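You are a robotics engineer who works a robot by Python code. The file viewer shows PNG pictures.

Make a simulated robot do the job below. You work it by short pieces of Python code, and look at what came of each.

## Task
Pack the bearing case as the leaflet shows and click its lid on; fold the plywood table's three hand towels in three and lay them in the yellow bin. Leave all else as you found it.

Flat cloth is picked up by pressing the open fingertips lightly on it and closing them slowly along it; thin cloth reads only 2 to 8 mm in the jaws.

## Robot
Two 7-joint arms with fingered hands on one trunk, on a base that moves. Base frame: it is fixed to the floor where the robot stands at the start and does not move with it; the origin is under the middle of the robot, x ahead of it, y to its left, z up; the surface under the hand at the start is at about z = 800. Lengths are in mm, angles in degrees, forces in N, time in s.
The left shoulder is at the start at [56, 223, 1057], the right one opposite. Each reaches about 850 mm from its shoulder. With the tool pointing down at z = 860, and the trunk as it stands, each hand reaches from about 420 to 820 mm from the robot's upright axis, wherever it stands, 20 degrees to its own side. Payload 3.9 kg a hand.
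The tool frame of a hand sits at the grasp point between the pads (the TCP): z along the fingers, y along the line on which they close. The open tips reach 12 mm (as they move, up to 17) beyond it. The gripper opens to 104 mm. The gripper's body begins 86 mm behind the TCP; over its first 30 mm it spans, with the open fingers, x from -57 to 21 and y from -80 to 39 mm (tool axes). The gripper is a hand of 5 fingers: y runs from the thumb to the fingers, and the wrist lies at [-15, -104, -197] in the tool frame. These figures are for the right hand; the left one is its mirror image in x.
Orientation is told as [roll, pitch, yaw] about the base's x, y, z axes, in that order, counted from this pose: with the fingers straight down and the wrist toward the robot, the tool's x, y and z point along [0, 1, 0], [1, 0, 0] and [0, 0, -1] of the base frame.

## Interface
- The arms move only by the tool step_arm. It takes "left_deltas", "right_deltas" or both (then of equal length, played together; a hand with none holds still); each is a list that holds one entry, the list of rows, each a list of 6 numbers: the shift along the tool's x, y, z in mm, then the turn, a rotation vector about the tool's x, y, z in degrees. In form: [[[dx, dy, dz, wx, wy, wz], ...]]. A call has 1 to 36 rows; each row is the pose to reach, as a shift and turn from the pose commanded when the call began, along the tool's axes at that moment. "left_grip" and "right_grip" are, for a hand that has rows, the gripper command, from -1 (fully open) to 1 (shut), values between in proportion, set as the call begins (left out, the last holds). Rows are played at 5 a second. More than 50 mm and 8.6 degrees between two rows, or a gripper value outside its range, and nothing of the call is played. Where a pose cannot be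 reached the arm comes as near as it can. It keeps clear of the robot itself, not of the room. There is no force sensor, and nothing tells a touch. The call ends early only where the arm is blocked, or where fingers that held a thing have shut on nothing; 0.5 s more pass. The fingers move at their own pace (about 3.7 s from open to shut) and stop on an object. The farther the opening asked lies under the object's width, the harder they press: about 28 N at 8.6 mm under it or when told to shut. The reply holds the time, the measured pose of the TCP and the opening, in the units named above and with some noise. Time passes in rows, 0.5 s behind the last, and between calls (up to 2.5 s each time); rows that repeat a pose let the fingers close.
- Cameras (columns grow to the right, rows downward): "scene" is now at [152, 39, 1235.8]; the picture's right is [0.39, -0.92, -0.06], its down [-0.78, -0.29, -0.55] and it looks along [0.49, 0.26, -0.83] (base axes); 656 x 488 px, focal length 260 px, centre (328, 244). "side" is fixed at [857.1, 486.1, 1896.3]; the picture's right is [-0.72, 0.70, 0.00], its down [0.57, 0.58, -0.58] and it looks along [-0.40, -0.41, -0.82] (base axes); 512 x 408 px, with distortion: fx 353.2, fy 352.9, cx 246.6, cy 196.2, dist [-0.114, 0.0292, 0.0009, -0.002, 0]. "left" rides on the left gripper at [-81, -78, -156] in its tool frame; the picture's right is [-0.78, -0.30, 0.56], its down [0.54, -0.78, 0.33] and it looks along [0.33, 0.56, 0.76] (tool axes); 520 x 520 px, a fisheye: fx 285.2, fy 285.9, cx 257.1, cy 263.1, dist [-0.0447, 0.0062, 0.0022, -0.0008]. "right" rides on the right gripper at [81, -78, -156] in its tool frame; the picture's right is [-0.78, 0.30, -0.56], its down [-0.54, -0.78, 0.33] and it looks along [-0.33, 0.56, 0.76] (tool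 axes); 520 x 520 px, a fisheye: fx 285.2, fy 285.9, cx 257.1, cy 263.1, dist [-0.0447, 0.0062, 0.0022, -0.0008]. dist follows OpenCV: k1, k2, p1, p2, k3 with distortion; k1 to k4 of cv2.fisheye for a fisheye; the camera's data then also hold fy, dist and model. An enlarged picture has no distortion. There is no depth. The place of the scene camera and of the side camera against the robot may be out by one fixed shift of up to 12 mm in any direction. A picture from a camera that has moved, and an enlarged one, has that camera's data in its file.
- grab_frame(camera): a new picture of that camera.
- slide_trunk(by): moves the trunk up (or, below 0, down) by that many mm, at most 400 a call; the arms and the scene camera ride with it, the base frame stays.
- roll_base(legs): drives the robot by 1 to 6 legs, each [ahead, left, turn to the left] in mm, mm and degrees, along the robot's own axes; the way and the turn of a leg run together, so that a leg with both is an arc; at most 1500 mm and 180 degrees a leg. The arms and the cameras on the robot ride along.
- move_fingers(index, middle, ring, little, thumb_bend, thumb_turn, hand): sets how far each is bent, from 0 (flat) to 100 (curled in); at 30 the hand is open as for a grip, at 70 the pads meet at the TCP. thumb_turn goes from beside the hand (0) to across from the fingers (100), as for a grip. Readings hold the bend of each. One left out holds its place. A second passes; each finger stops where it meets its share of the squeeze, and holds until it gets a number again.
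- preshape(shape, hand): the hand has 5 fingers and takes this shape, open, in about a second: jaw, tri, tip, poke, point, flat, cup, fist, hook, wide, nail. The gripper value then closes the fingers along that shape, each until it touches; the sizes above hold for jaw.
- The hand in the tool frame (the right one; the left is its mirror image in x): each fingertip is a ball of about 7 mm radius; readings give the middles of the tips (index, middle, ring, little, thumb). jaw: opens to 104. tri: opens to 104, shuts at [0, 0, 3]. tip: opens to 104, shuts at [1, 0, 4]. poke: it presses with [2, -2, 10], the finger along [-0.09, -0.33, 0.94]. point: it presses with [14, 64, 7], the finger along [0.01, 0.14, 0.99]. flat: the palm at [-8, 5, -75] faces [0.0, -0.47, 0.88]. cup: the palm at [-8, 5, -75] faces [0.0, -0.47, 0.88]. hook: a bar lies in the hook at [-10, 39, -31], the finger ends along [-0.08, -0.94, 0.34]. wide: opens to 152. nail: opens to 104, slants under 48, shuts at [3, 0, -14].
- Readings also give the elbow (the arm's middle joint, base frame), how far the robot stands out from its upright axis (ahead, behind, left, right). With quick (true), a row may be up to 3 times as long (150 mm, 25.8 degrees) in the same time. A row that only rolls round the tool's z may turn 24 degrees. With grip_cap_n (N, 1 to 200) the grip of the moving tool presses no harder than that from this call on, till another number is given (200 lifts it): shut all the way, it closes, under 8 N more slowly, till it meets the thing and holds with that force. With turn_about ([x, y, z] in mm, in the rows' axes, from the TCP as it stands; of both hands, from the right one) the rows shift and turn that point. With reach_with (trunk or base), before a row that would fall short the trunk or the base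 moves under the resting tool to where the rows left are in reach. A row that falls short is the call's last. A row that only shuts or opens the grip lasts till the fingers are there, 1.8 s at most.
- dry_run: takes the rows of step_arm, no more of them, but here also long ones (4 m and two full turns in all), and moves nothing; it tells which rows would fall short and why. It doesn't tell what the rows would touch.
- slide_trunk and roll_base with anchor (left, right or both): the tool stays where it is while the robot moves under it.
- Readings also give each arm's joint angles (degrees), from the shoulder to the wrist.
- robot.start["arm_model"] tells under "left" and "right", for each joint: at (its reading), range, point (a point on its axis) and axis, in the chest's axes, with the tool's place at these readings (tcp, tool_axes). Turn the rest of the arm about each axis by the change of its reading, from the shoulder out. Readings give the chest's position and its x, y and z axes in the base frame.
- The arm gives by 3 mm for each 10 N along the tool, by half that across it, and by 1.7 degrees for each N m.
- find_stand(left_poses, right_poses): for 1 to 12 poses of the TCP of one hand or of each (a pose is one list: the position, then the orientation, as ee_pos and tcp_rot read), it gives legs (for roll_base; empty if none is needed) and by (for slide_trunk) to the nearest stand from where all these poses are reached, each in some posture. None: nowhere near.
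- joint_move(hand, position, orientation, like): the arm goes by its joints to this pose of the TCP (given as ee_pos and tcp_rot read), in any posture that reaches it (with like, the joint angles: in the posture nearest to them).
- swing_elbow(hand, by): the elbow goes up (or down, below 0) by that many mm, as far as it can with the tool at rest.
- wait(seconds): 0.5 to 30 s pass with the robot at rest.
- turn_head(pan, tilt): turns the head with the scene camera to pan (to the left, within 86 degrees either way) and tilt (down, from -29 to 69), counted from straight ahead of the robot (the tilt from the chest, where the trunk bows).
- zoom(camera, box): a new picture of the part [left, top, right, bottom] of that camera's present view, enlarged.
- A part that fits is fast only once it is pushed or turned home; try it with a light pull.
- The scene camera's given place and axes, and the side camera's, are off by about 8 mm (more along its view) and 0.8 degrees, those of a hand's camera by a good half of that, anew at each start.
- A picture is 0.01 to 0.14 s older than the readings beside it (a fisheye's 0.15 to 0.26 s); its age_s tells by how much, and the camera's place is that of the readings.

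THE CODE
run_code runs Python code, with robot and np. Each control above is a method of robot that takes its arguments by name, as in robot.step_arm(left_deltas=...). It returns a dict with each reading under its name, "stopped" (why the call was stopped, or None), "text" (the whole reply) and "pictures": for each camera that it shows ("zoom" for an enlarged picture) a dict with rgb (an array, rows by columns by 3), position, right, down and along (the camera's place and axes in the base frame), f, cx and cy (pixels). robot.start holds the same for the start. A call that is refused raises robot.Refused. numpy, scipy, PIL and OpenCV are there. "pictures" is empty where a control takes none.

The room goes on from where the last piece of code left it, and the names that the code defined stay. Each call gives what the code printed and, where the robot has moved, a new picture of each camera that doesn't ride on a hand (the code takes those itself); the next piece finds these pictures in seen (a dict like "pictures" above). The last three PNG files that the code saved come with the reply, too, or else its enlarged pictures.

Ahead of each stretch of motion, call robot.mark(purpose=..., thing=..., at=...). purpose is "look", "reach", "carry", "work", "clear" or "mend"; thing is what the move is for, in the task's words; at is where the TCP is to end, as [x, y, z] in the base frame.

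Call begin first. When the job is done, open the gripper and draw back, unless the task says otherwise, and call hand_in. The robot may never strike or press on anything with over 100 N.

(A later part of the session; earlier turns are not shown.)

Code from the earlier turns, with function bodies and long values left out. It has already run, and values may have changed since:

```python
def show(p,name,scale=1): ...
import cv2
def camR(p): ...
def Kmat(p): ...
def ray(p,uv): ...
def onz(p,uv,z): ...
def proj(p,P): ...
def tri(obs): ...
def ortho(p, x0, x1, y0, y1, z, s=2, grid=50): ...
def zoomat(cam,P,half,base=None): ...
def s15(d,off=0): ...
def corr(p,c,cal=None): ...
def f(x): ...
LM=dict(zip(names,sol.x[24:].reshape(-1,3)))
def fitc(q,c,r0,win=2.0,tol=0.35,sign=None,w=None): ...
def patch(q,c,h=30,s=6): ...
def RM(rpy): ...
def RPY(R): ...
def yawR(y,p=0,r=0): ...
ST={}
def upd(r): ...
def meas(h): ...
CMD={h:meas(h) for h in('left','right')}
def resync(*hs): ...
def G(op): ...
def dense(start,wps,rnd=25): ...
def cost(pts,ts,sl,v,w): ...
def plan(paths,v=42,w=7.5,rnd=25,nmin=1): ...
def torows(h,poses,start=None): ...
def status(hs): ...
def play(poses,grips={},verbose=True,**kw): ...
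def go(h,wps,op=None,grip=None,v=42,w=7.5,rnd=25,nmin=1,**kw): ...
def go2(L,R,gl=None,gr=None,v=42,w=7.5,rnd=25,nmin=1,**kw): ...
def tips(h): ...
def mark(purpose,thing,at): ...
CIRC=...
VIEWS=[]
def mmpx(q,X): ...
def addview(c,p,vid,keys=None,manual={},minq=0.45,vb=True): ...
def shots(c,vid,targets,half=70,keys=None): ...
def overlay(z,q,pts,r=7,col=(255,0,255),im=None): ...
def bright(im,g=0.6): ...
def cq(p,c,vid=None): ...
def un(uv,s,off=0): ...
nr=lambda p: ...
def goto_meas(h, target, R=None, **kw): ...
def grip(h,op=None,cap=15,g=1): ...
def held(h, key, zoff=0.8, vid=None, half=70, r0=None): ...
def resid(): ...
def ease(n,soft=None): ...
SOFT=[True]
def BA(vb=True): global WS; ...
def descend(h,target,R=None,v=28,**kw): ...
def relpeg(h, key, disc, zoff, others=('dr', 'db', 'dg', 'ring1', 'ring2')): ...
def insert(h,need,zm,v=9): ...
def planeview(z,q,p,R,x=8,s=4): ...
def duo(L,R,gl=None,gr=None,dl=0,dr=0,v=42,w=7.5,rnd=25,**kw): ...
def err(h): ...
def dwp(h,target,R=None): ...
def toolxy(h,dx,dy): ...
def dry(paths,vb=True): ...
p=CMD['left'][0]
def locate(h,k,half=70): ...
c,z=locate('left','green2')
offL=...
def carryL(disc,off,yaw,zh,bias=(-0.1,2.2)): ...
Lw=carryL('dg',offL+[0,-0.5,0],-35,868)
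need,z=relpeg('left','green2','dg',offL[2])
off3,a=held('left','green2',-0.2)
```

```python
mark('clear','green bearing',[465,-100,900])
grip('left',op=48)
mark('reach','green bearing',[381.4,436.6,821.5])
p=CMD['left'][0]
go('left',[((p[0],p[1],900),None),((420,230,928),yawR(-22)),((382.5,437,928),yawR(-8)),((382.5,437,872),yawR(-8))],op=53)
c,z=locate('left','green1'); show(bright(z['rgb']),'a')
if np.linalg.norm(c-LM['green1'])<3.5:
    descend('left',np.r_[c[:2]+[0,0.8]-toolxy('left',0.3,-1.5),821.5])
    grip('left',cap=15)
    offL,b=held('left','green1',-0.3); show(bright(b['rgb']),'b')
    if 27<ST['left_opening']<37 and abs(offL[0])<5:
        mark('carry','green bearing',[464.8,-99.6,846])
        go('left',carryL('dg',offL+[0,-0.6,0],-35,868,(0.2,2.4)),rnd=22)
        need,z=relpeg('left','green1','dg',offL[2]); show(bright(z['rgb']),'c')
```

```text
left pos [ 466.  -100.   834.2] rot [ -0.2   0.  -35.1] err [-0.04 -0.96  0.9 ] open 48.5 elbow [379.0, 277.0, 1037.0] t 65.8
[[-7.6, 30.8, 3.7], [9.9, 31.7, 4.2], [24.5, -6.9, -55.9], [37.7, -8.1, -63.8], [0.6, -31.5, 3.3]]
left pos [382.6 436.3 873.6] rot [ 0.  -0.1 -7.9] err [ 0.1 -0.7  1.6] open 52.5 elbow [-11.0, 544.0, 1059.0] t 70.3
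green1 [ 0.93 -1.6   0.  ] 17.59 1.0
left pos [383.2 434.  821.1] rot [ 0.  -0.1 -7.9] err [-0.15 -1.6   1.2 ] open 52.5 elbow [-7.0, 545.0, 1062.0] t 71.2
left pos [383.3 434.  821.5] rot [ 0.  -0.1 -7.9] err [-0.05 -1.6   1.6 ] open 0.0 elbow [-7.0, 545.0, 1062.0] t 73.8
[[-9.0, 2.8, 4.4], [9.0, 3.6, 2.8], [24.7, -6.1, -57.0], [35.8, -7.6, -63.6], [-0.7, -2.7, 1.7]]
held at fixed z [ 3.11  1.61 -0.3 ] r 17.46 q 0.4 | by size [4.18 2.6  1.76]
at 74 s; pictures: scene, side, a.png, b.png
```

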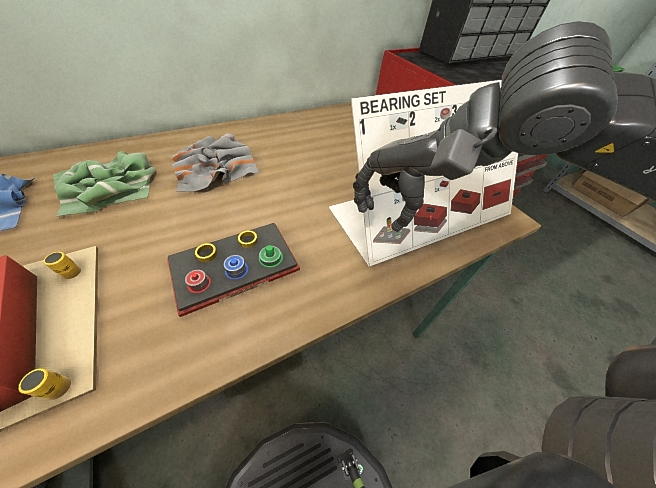

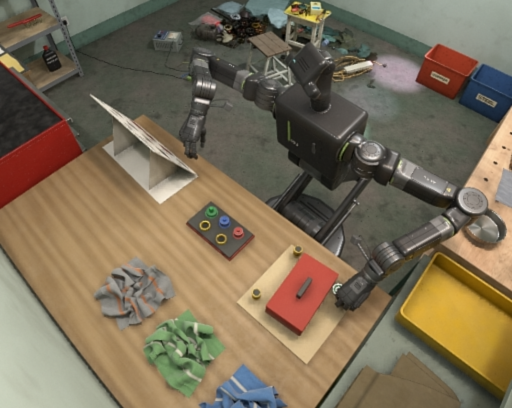

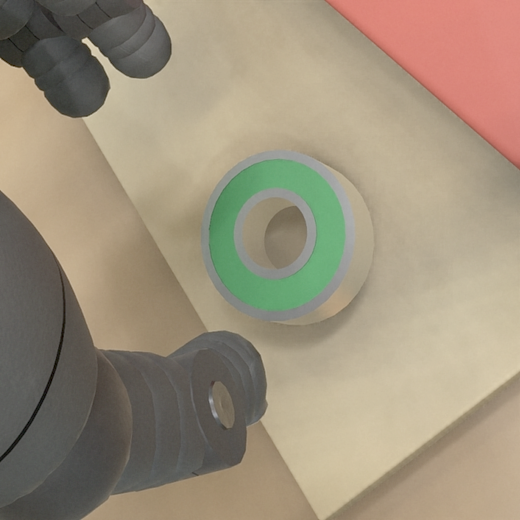

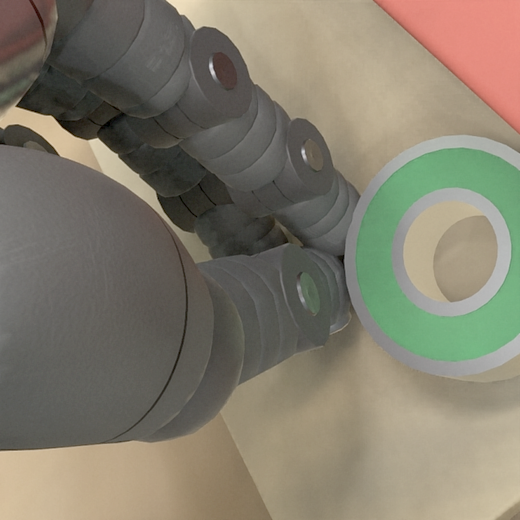

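```python
z=zoomat('left',meas('left')[0]+[0,-25,0],100); q=cq(z,'left'); s_=zoomat('side',(385,410,825),35)
show(np.hstack([bright(z['rgb']),np.pad(bright(s_['rgb']),((0,520-s_['rgb'].shape[0]),(0,0),(0,0)))]),'a',1.5)
show(np.hstack([patch(q,(380,410,821.5),50,6),patch(cq(s_,'side'),(380,410,821.5),50,6)]),'b')
```

```text
at 74 s; pictures: a.png, b.png
```

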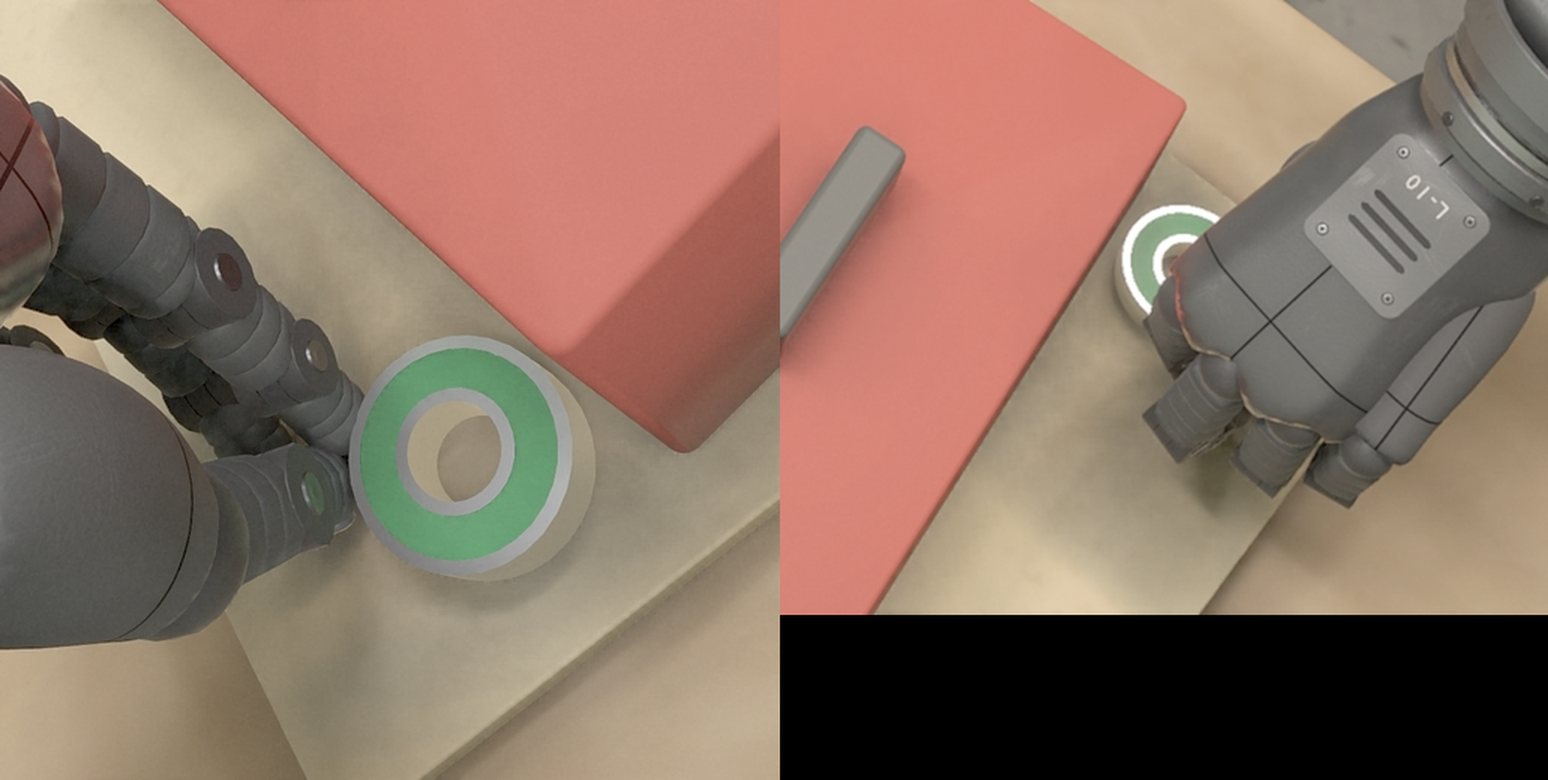

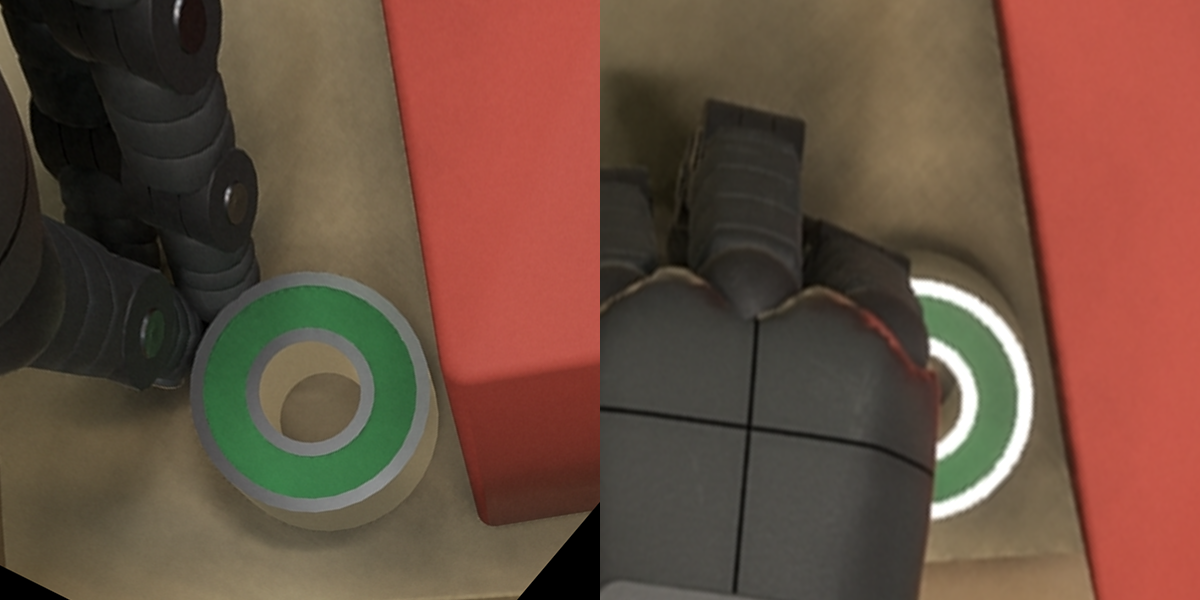

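```python
LMg=LM['green1'].copy(); LM['green1']=np.array([364.8,408.2,821.7]); 
VIEWS0=[dict(V) for V in VIEWS]
c,z=locate('left','green1',90); LM['green1']=c
p=CMD['left'][0]; Rg=yawR(16)
wps=[((p[0],p[1]+4,845),None),((c[0]+1.5,c[1]+3.5,852),Rg),((c[0]+1.5,c[1]+3.5,842),Rg)]
t=dry({'left':wps+[((c[0]+1.5,c[1]+1,820),Rg)]})
if 'every row' in t:
    mark('mend','green bearing',[c[0],c[1],821.5])
    go('left',wps,op=53,v=12,w=5,rnd=10)
    c,z=locate('left','green1',90); print(ST['left_fingertips']); show(bright(z['rgb']),'a',1.5)
```

```text
green1 [-0.12  0.17  0.  ] 17.72 1.0
every row is in reach
left pos [366.2 410.7 843.9] rot [ 0.1 -0.1 15.8] err [ 0.02 -1.17  1.9 ] open 52.2 elbow [-1.0, 546.0, 1060.0] t 76.0
green1 [-1.16 -2.56  0.  ] 17.51 0.63
[[-9.3, 34.1, 4.0], [7.8, 33.0, 3.8], [24.8, -7.1, -55.0], [35.8, -8.1, -61.9], [-0.2, -35.2, 2.6]]
at 76 s; pictures: scene, side, a.png
```

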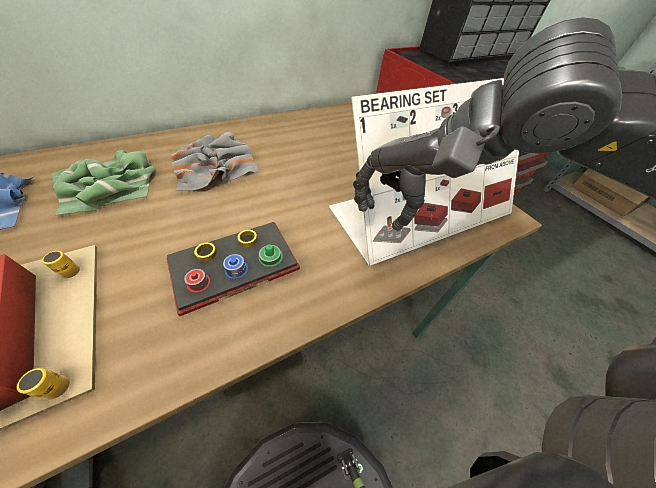

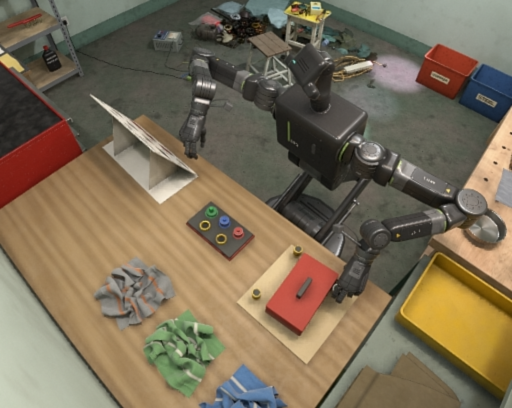

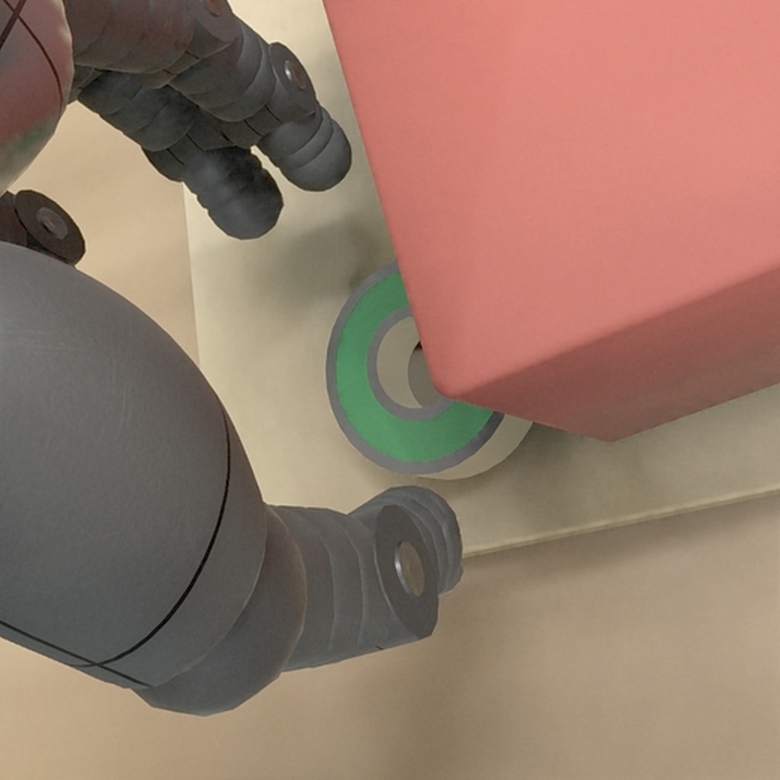

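```python
q=cq(z,'left'); print(onz(q,un((441,397),1.5),870),LM['lNL'],onz(q,un((612,441),1.5),809),LM['mNL'])
descend('left',np.r_[c[:2]+[0,0.6]-toolxy('left',0.8,-1.2),821.3],v=14)
c2,z=locate('left','green1',80); p,R=meas('left'); print(R.T@(c2-p)); show(bright(z['rgb']),'a',1.3)
```

```text
[345.75 378.58 870.  ] [346.94 380.53 870.59] [345.79 377.17 809.  ] [346.23 379.8  809.07]
left pos [364.5 406.5 821.1] rot [ 0.2 -0.1 15.8] err [-0.37 -0.65  1.7 ] open 52.2 elbow [3.0, 547.0, 1061.0] t 76.8
green1 [-2.23 -3.76  0.  ] 17.28 0.57
[-1.26 -2.48 -0.61]
at 77 s; pictures: scene, side, a.png
```

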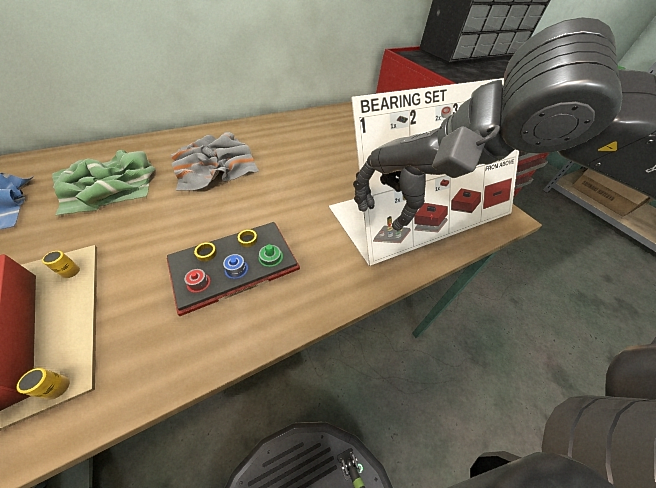

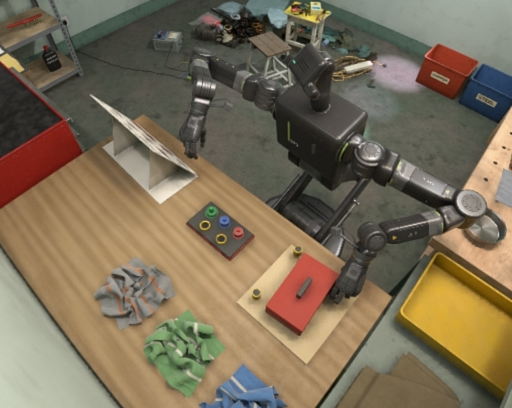

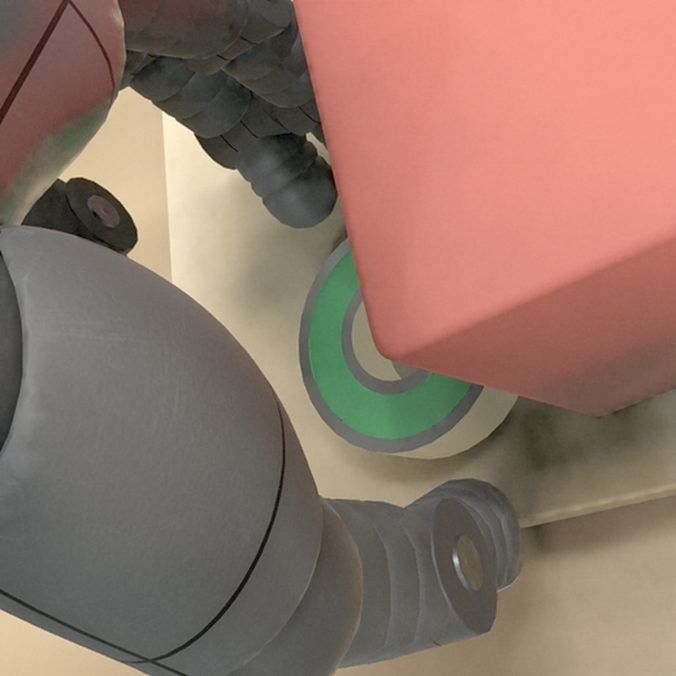

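```python
q=cq(z,'left'); im=patch(q,c2,30,12)
for r_ in(20,17.7,10.8,8.5): cv2.circle(im,(360*16,360*16),int(r_*12*16),(255,0,255),1,cv2.LINE_AA,4)
show(bright(im),'a')
for r_,w_ in[(20,None),(17.6,[-.6,1,-.4]),(10.8,[.6,-1,.4]),(8.5,None)]: print(fitc(q,c2,r_,0.9,tol=0.15,w=w_))
print(onz(q,un((386,360),1.3),870),onz(q,un((598,415),1.3),809))
print(ST['left_joint angles'],ST['chest position'],ST['chest axes'],ST['robot x, y, heading'])
```

```text
(array([362.43, 404.62, 821.7 ]), np.float64(19.413881599512024), np.float64(0.5444444444444444))
(array([362.44, 404.6 , 821.7 ]), np.float64(17.27741335476565), np.float64(0.5666666666666667))
(array([362.44, 404.62, 821.7 ]), np.float64(10.398301875252917), np.float64(0.5111111111111111))
(array([362.43, 404.49, 821.7 ]), np.float64(8.327260157150558), np.float64(0.4222222222222222))
[344.61 376.77 870.  ] [345.19 377.   809.  ]
[92.3, 102.8, -92.7, 137.5, 51.7, -61.3, 61.2] [16.4, 0.3, 1060.9] [[0.987, 0.0, -0.1606], [0.0, 1.0, -0.0003], [0.1606, 0.0003, 0.987]] [-1.8, 0.1, -0.2]
at 77 s; pictures: a.png
```

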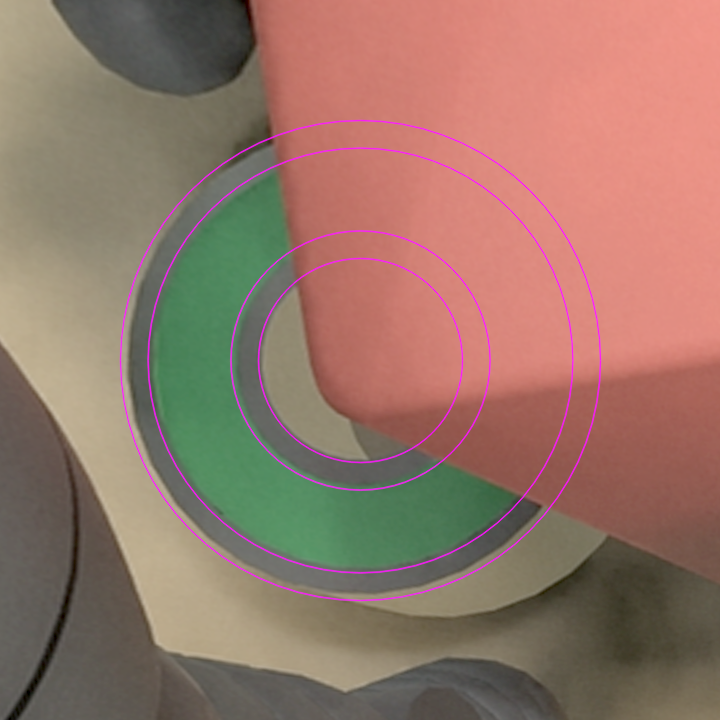

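```python
play({'left':[(CMD['left'][0]+[-0.3,-0.6,0],CMD['left'][1])]*3},{'left':G(44)})
c2,z=locate('left','green1',80); p,R=meas('left'); print(R.T@(c2-p),ST['left_fingertips']); show(bright(z['rgb']),'a',1.3)
```

```text
left pos [364.8 405.6 820.9] rot [ 0.2 -0.1 15.8] err [ 0.23 -0.95  1.5 ] open 43.3 elbow [4.0, 547.0, 1061.0] t 78.0
green1 [ 1.01 -0.82  0.  ] 17.77 0.53
[ 1.64  1.39 -0.79] [[-9.4, 29.4, 3.7], [7.6, 28.8, 4.1], [24.8, -7.1, -55.0], [37.5, -8.6, -62.4], [0.2, -30.9, 2.5]]
at 78 s; pictures: scene, side, a.png
```

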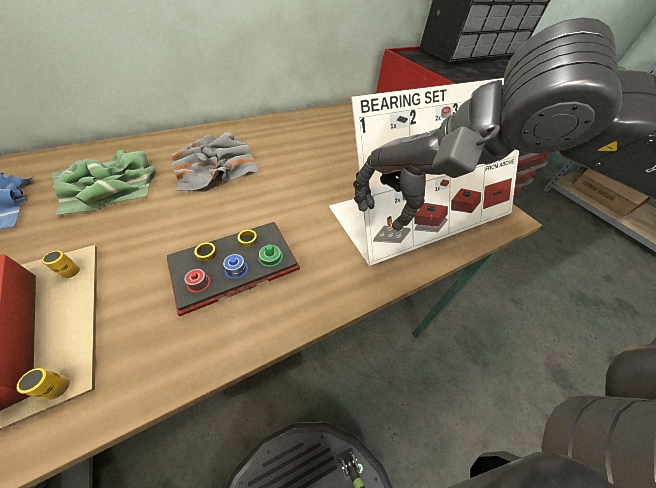

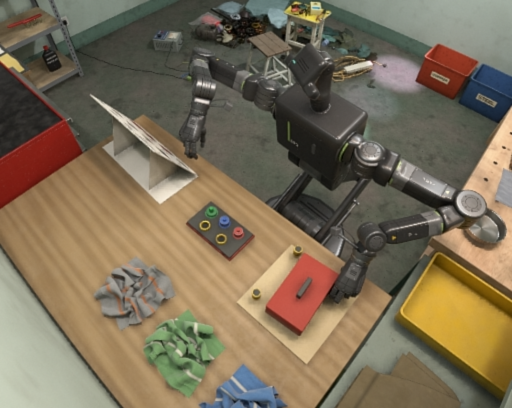

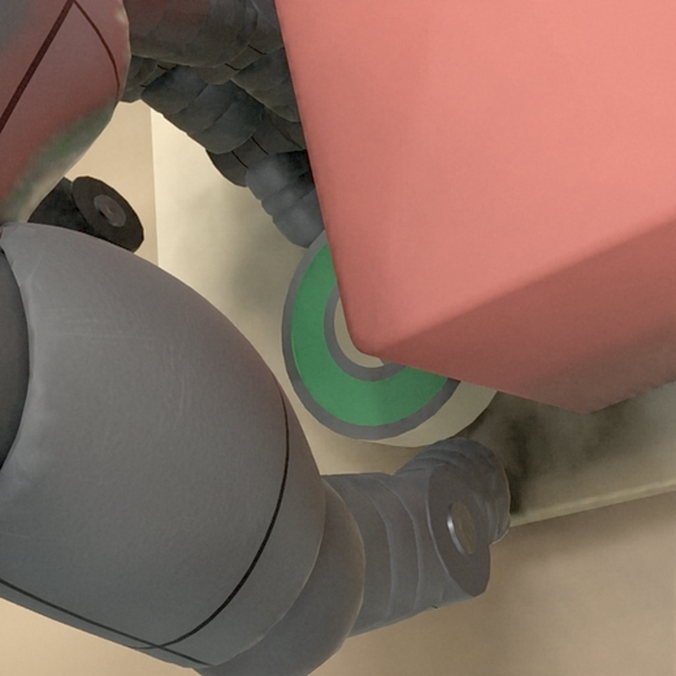

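```python
d_=np.r_[toolxy('left',0.7,1.8),0]
play({'left':[(CMD['left'][0]+d_,CMD['left'][1])]*5},{'left':G(28)},grip_cap_n=14); print(ST['left_fingertips'])
offL,b=held('left','green1',-0.5); show(bright(b['rgb']),'b')
```

```text
left pos [366.  406.3 821.2] rot [ 0.2 -0.2 15.8] err [-0.11 -1.42  1.8 ] open 32.2 elbow [5.0, 547.0, 1061.0] t 79.5
[[-8.6, 22.4, 4.2], [9.3, 22.9, 4.0], [25.6, -6.5, -61.6], [36.1, -6.9, -68.5], [0.3, -25.3, 3.2]]
held at fixed z [ 1.01 -0.77 -0.5 ] r 17.66 q 0.54 | by size [ 1.19 -0.61 -0.14]
at 80 s; pictures: scene, side, b.png
```

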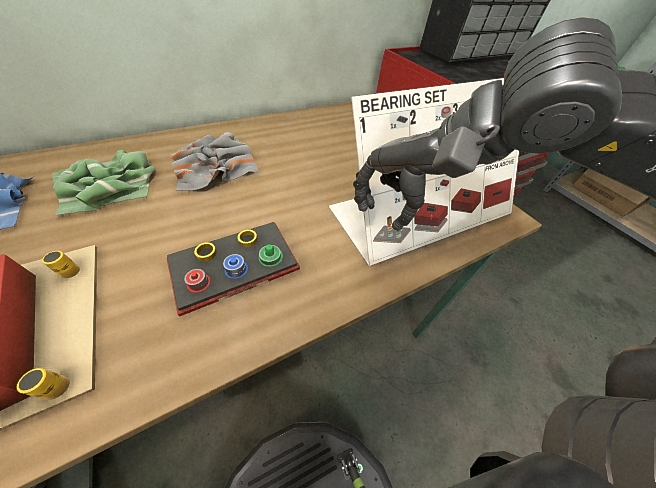

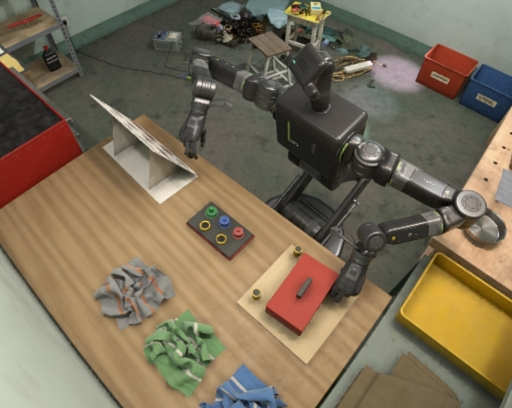

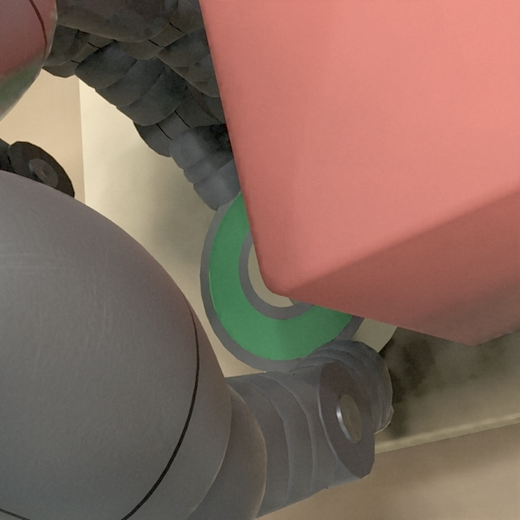

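```python
def ease(n,soft=None):
    soft=SOFT[0] if soft is None else soft
    if n<=1: return np.ones(1)
    if n==2: return np.array([0.9,1.]) if soft else np.array([.55,1.])
    wv=np.ones(n); wv[0]=0.55
    if soft:
        wv[-1]=0.008; wv[-2]=0.05
        if n>3: wv[-3]=0.4
        if n>6: wv[-4]=0.85
    else:
        wv[-1]=0.4
        if n>5: wv[-2]=0.8
    return np.cumsum(wv)/wv.sum()
Lw=carryL('dg',offL+[0,-0.4,0],-35,868,(0.2,2.4)); p=CMD['left'][0]
Lw[0]=((p[0],p[1]+9,925),None)
mark('carry','green bearing',[464.8,-99.6,846])
go('left',Lw,rnd=22)
need,z=relpeg('left','green1','dg',offL[2]); show(bright(z['rgb']),'c')
```

```text
left pos [464.7 -98.3 868.1] rot [  0.1   0.  -35. ] err [-1.09 -1.6   1.5 ] open 31.1 elbow [379.0, 278.0, 1054.0] t 84.6
  dr [-0.93  1.35] r 19.01 q 0.64
  db [-0.63  1.54] r 20.69 q 0.47
  dg [-0.81  1.43] r 22.99 q 0.56
  ring1 [-0.86  1.42] r 17.98 q 0.8
  held fixed [ 1.75 -2.05 -0.5 ] r 17.55 q 0.97 size [ 2.41 -1.45  0.81]
  shift needed [-0.45 -1.97]  (fixed [-0.02 -1.87] size [-0.89 -2.07] )
at 85 s; pictures: scene, side, c.png
```

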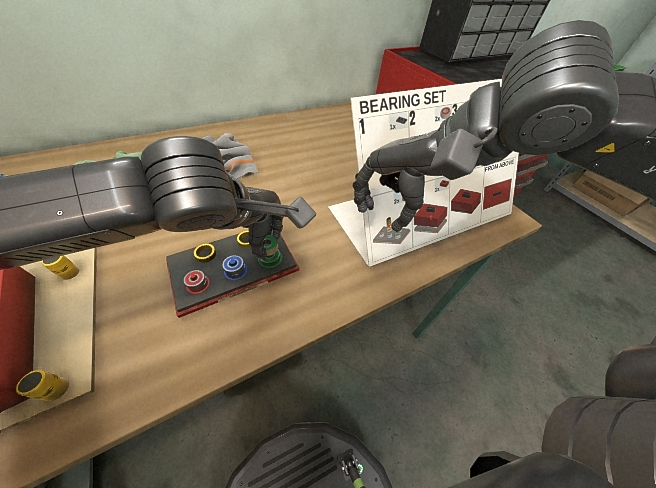

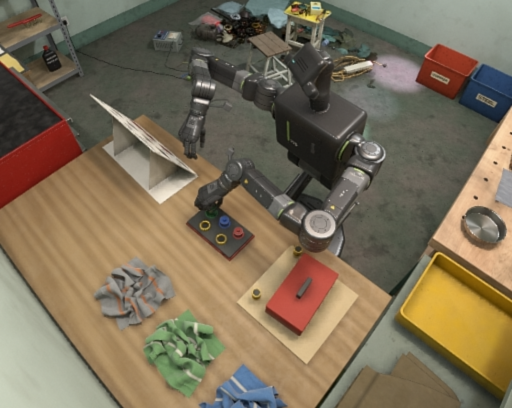

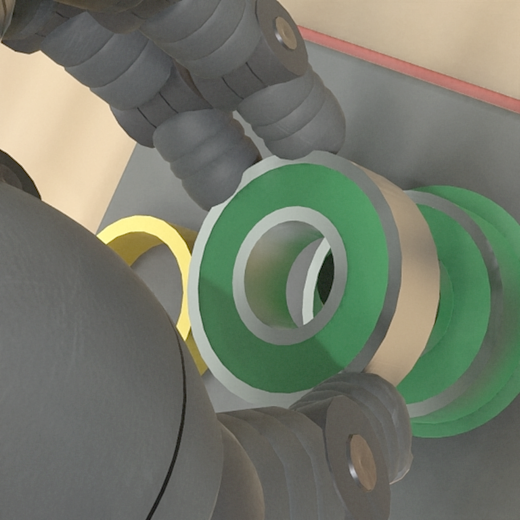

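```python
insert('left',[-0.2,-1.7],847.0)
off3,a=held('left','green1',0.2); show(bright(a['rgb']),'a')
```

```text
left pos [465.3 -99.5 846.4] rot [  0.1   0.1 -35. ] err [-0.29 -1.1   0.9 ] open 31.4 elbow [379.0, 277.0, 1041.0] t 86.4
held at fixed z [ 1.69 -1.44  0.21] r 17.63 q 0.96 | by size [ 2.   -1.15  0.82]
at 86 s; pictures: scene, side, a.png
```

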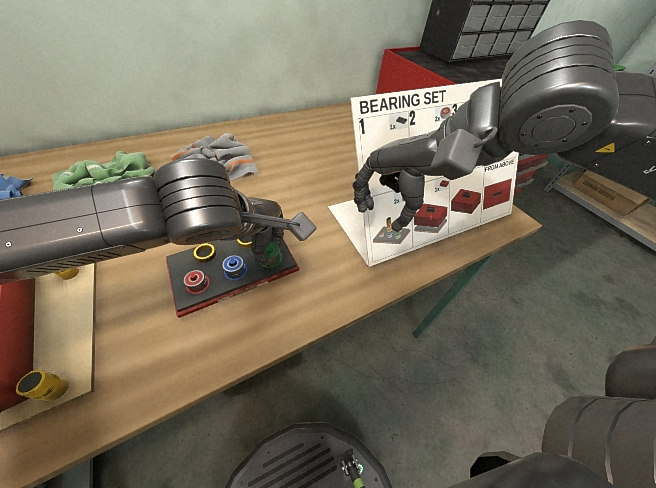

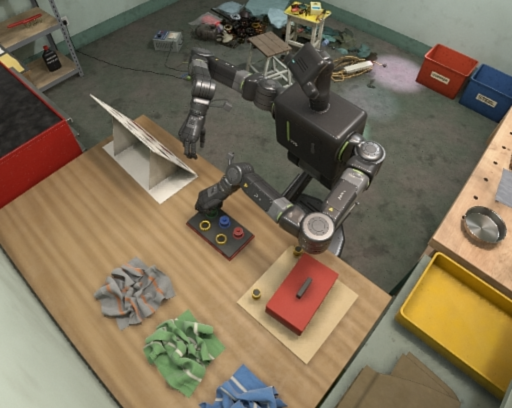

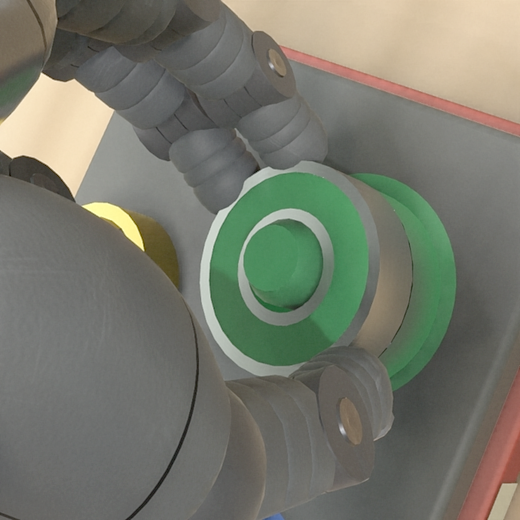

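```python
mark('clear','green bearing',[465,470,960])
grip('left',op=48)
p=CMD['left'][0]
Lw=[((p[0],p[1],905),None),((465,200,950),yawR(-55)),((465,470,960),yawR(-80))]
Rw=[((470,-40,950),yawR(25)),((568.6,235.8,925),yawR(30)),((568.6,237,885),yawR(30))]
t=dry({'left':Lw+[((465,335,885),yawR(-80.7))]})
mark('reach','capacitor',[568.6,235.8,846])
duo(Lw,Rw,gl=G(50),gr=G(42),dr=7)
c,z=locate('right','cap2'); show(bright(z['rgb']),'a')
s_=zoomat('scene',(480,-30,825),85); show(s_,'b',1.4)
```

```text
left pos [465.3 -99.4 846.8] rot [  0.1   0.  -35. ] err [-0.29 -1.    1.3 ] open 48.5 elbow [379.0, 277.0, 1041.0] t 87.9
[[-8.5, 30.0, 3.1], [8.7, 31.9, 4.1], [24.4, -7.7, -56.9], [36.5, -7.7, -62.1], [0.5, -32.2, 3.2]]
every row is in reach
left pos [464.7 468.5 961.8] rot [  0.1  -0.1 -79.9] err [-0.3 -1.5  1.8] open 49.2 elbow [176.0, 528.0, 1060.0] t 93.8
right pos [568.3 235.6 886.2] rot [-0.1  0.1 29.9] err [-0.3 -1.4  1.2] open 42.5 elbow [363.0, -110.0, 1078.0] t 93.8
cap2 [ 1.1  -0.79  0.  ] 11.54 1.0
at 94 s; pictures: scene, side, a.png, b.png
```

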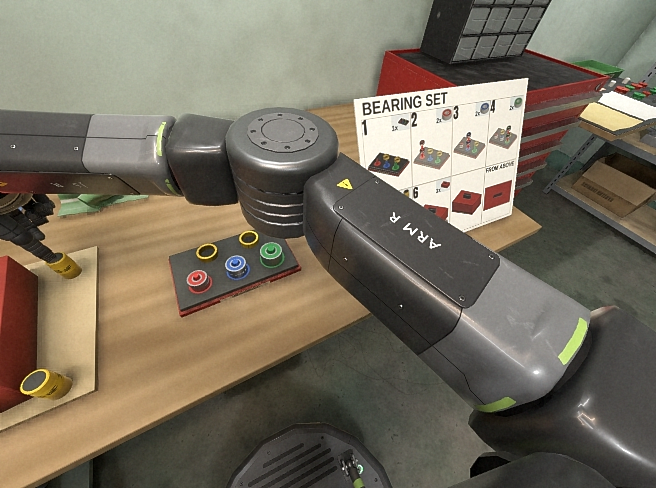

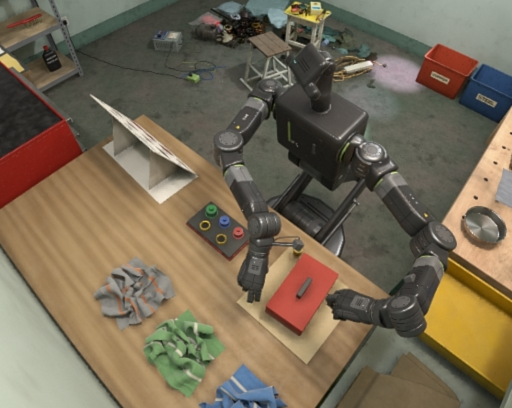

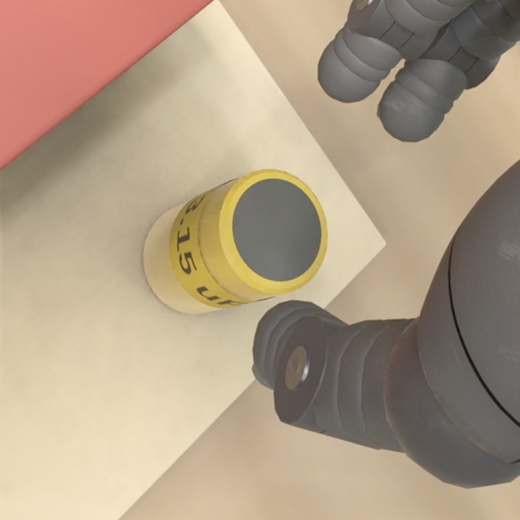

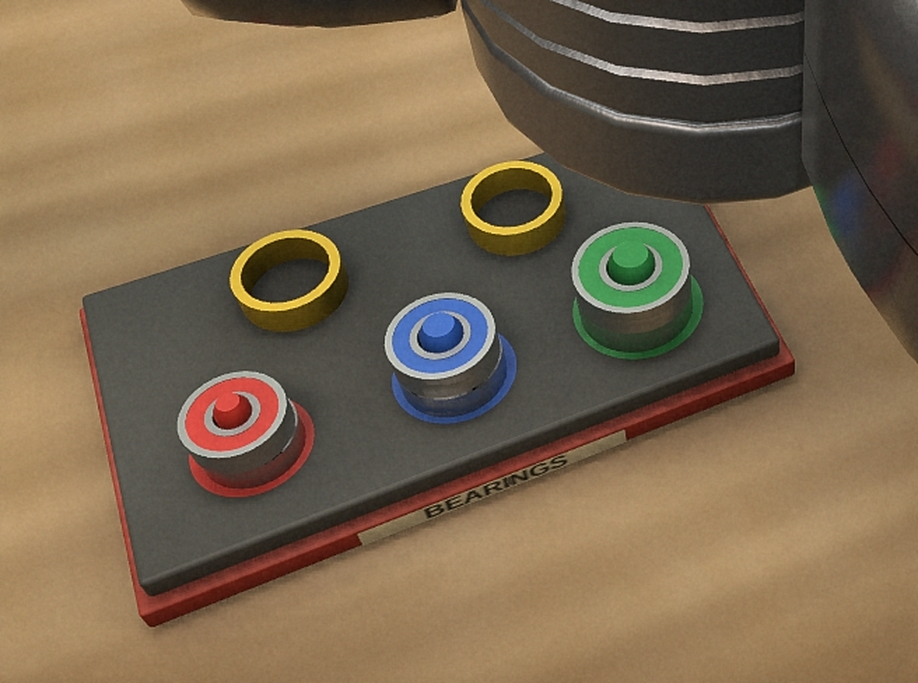

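```python
descend('right',np.r_[c[:2]-toolxy('right',-0.6,-0.2),846],v=24)
grip('right',op=15,cap=11)
for k in('cap1','cap2'): CIRC[k]=(11.5,CIRC[k][1])
offR,a=held('right','cap2',meas('right')[0][2]-LM['cap2'][2]); capA=a; show(bright(a['rgb']),'a')
```

```text
right pos [568.8 235.7 846.2] rot [-0.1  0.1 30. ] err [-0.6  -1.47  1.4 ] open 42.5 elbow [363.0, -110.0, 1058.0] t 94.7
right pos [568.6 235.9 846.1] rot [-0.1  0.2 30. ] err [-0.8  -1.27  1.3 ] open 23.3 elbow [363.0, -110.0, 1058.0] t 96.1
[[9.1, 17.6, 3.1], [-8.5, 17.7, 2.9], [-23.6, -7.7, -61.4], [-36.3, -8.3, -67.1], [0.3, -18.1, 2.7]]
held at fixed z [-1.07  1.48 -9.37] r 11.42 q 1.0 | by size [-1.67  2.06 -8.31]
at 96 s; pictures: scene, side, a.png
```

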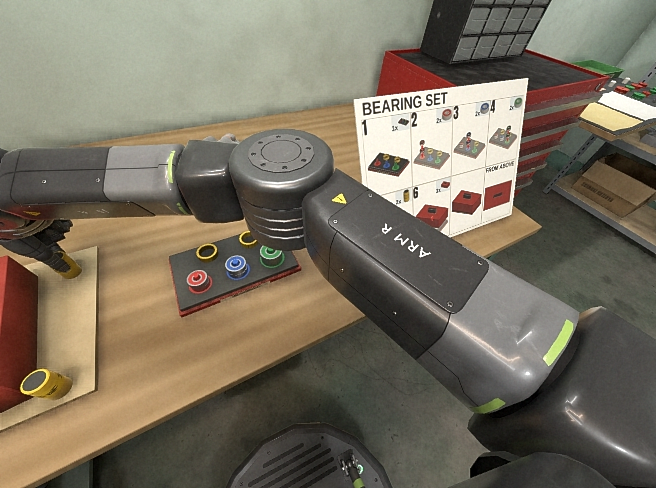

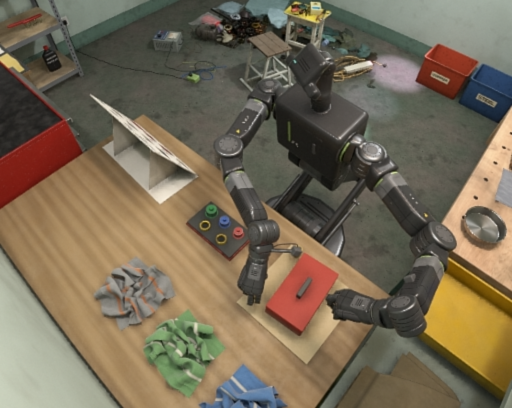

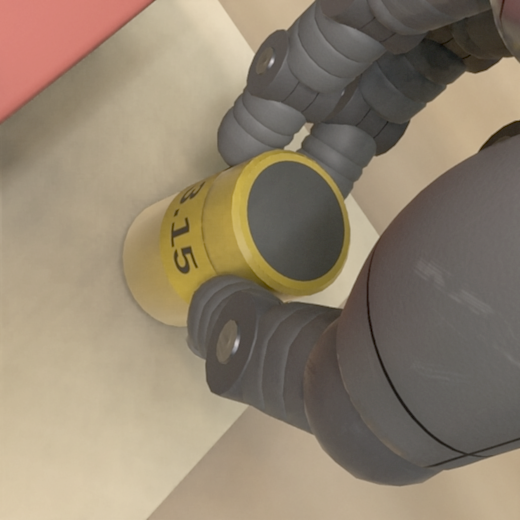

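```python
def capview(h,ring):
    p,R=meas(h); z=zoomat(h,p+R@[0,0,15],62); q=cq(z,h)
    o=fitc(q,p+R@[offR[0],offR[1],offR[2]],11.4,3,w=CIRC['cap2'][1]); o=fitc(q,o[0],o[1],1,w=CIRC['cap2'][1]); top=o[0]
    bot=top-[0,0,44.3]
    im=bright(z['rgb']).copy(); im=cv2.resize(im,None,fx=2,fy=2,interpolation=cv2.INTER_CUBIC); t=np.linspace(0,2*np.pi,60)
    for c_,r_,col in[(top,11.4,(255,0,255)),(top-[0,0,2],13.5,(255,0,255)),(bot,13.3,(255,0,255)),(LM[ring],14.5,(0,255,255)),(LM[ring],18,(0,255,255))]:
        cv2.polylines(im,[((proj(q,c_+r_*np.c_[np.cos(t),np.sin(t),0*t])*2+0.5)*16).astype(np.int32)],True,col,1,cv2.LINE_AA,4)
    print('top',top,'tool',R.T@(top-p),o[1:]); 
    return im,q,top,bot
Rg=yawR(25); tgt=LM['ring2'][:2]-(Rg@[-1,1,0])[:2]-[-0.4,-1.3]; p=CMD['right'][0]
mark('carry','capacitor',[521,-69.6,858.5])
go('right',[((p[0],p[1],900),None),((*tgt,902),Rg),((*tgt,876),Rg)],v=40,rnd=18)
need,z=relpeg('right','cap2','ring2',offR[2],others=('ring1','ring2','dr','db','dg'))
im,q,top,bot=capview('right','ring2'); show(im,'a')
```

```text
right pos [519.9 -68.6 877.2] rot [-0.2  0.  25.2] err [-0.12 -1.39  1.2 ] open 23.7 elbow [323.0, -412.1, 1077.0] t 99.2
  ring1 [1.03 0.28] r 18.12 q 1.0
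  ring2 [ 1.17 -0.12] r 18.14 q 0.6
  dr [0.69 0.33] r 19.12 q 0.64
  db [0.82 0.09] r 20.66 q 0.63
  dg [ 0.9  -0.29] r 23.13 q 0.6
  held fixed [-1.12  1.23 -9.37] r 11.54 q 1.0 size [-0.86  0.98 -9.84]
  shift needed [ 0.73 -0.04]  (fixed [0.56 0.03] size [ 0.91 -0.1 ] )
top [521.44 -69.   886.58] tool [-1.05  1.22 -9.37] (np.float64(11.511617726476125), np.float64(1.0))
at 99 s; pictures: scene, side, a.png
```

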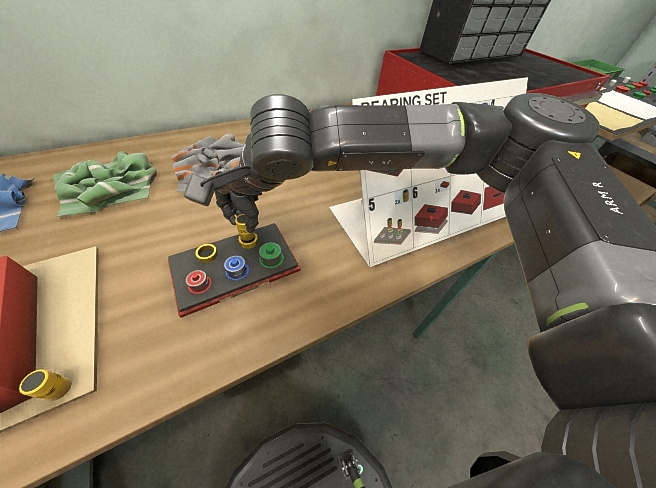

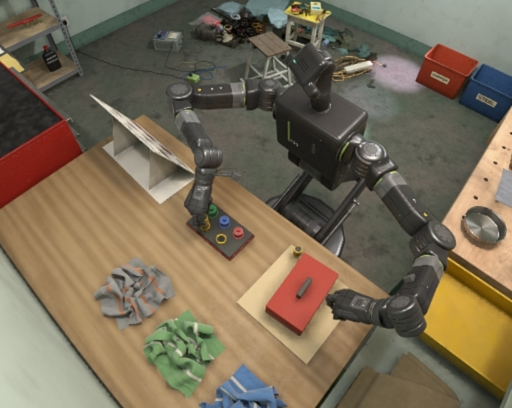

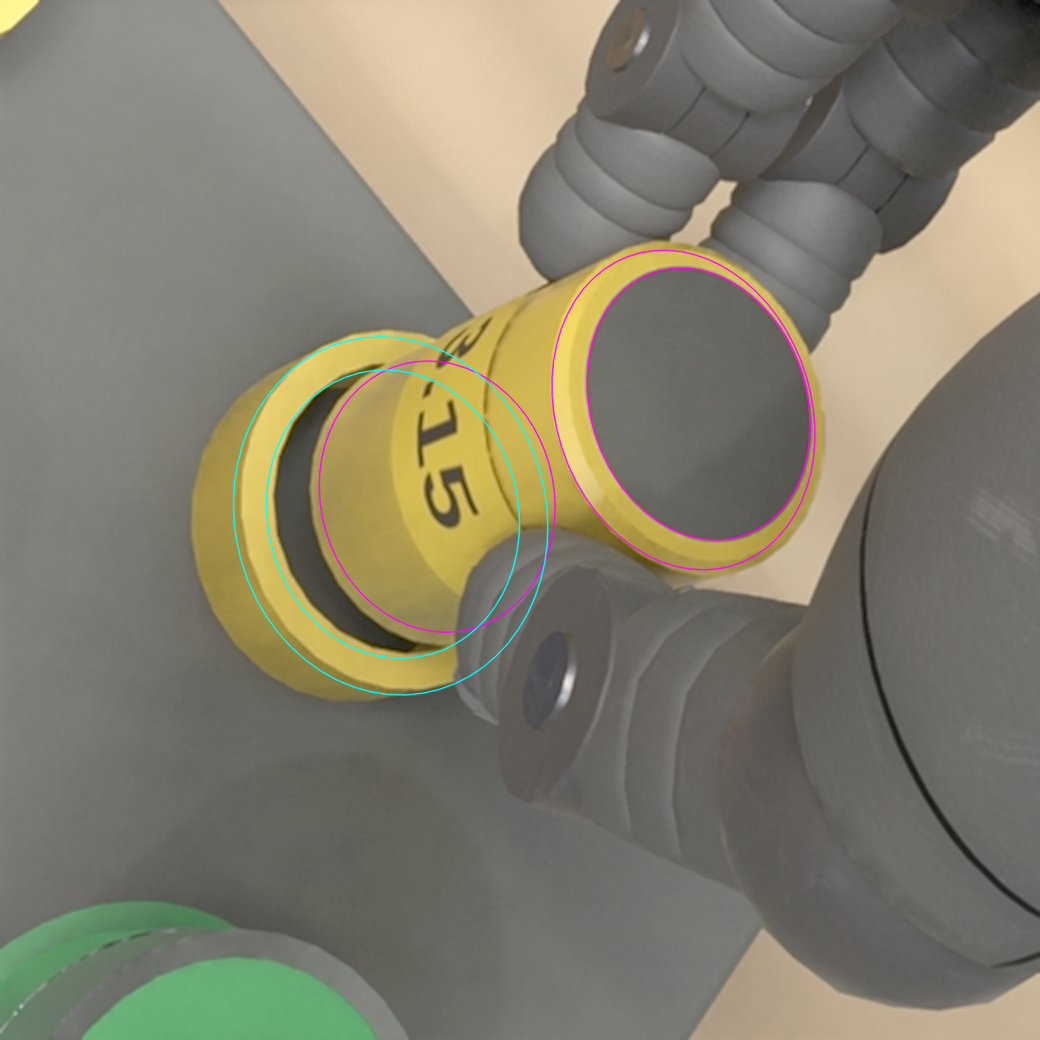

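```python
insert('right',[1.0,0.3],858.8,v=6)
im,q,top,bot=capview('right','ring2'); show(im,'a',0.7)
```

```text
right pos [520.6 -68.6 858.9] rot [-0.2  0.  25.2] err [-0.42 -1.69  1.3 ] open 23.7 elbow [324.0, -411.0, 1068.0] t 101.0
top [522.14 -69.06 868.28] tool [-1.1   1.2  -9.37] (np.float64(11.51096833884548), np.float64(1.0))
at 101 s; pictures: scene, side, a.png
```

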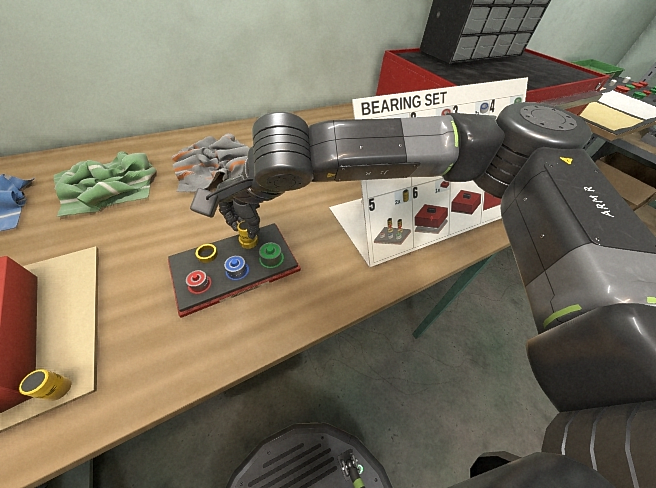

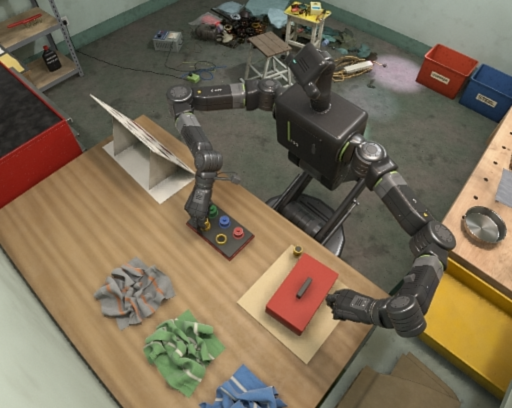

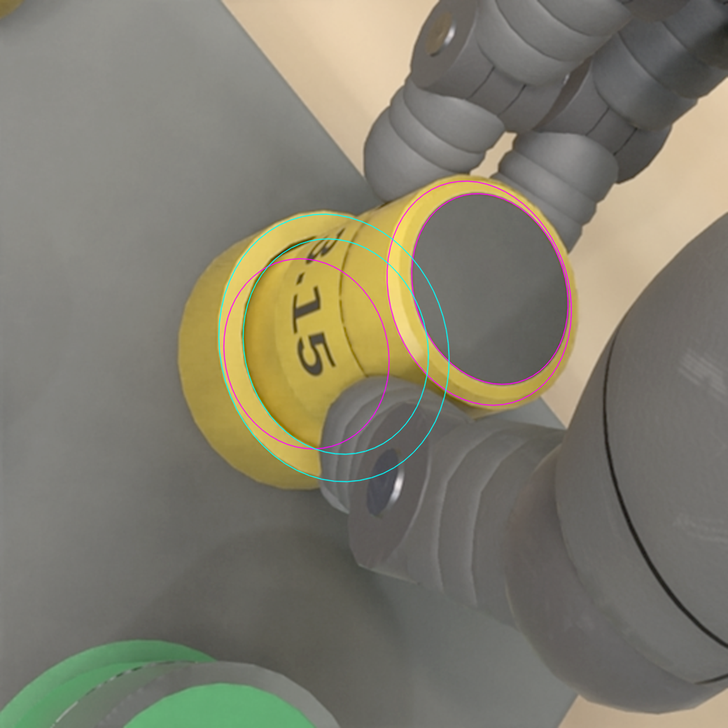

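```python
mark('clear','capacitor',[521,-69,900])
grip('right',op=42)
p=CMD['right'][0]; c=LM['cap1']
wps=[((p[0],p[1],905),None),((c[0]+0.5,c[1]+1,915),yawR(6)),((c[0]+0.5,c[1]+1,888),yawR(6))]
t=dry({'right':wps+[((c[0],c[1],845),None)]})
if 'every row' in t:
    mark('reach','capacitor',[c[0],c[1],846])
    go('right',wps,rnd=18)
    c,z=locate('right','cap1'); show(bright(z['rgb']),'a')
```

```text
right pos [520.6 -68.5 859.1] rot [-0.2  0.  25.2] err [-0.42 -1.59  1.5 ] open 42.9 elbow [324.0, -411.0, 1068.0] t 102.7
[[9.0, 27.6, 3.2], [-9.3, 28.1, 3.6], [-24.6, -7.2, -56.2], [-36.2, -7.2, -62.2], [0.2, -29.6, 2.6]]
every row is in reach
right pos [363.3 226.2 888.8] rot [-0.1  0.1  6.1] err [-0.71 -1.05  0.8 ] open 42.9 elbow [351.0, -91.0, 1111.0] t 105.6
cap1 [-0.22  1.21  0.  ] 11.48 1.0
at 106 s; pictures: scene, side, a.png
```

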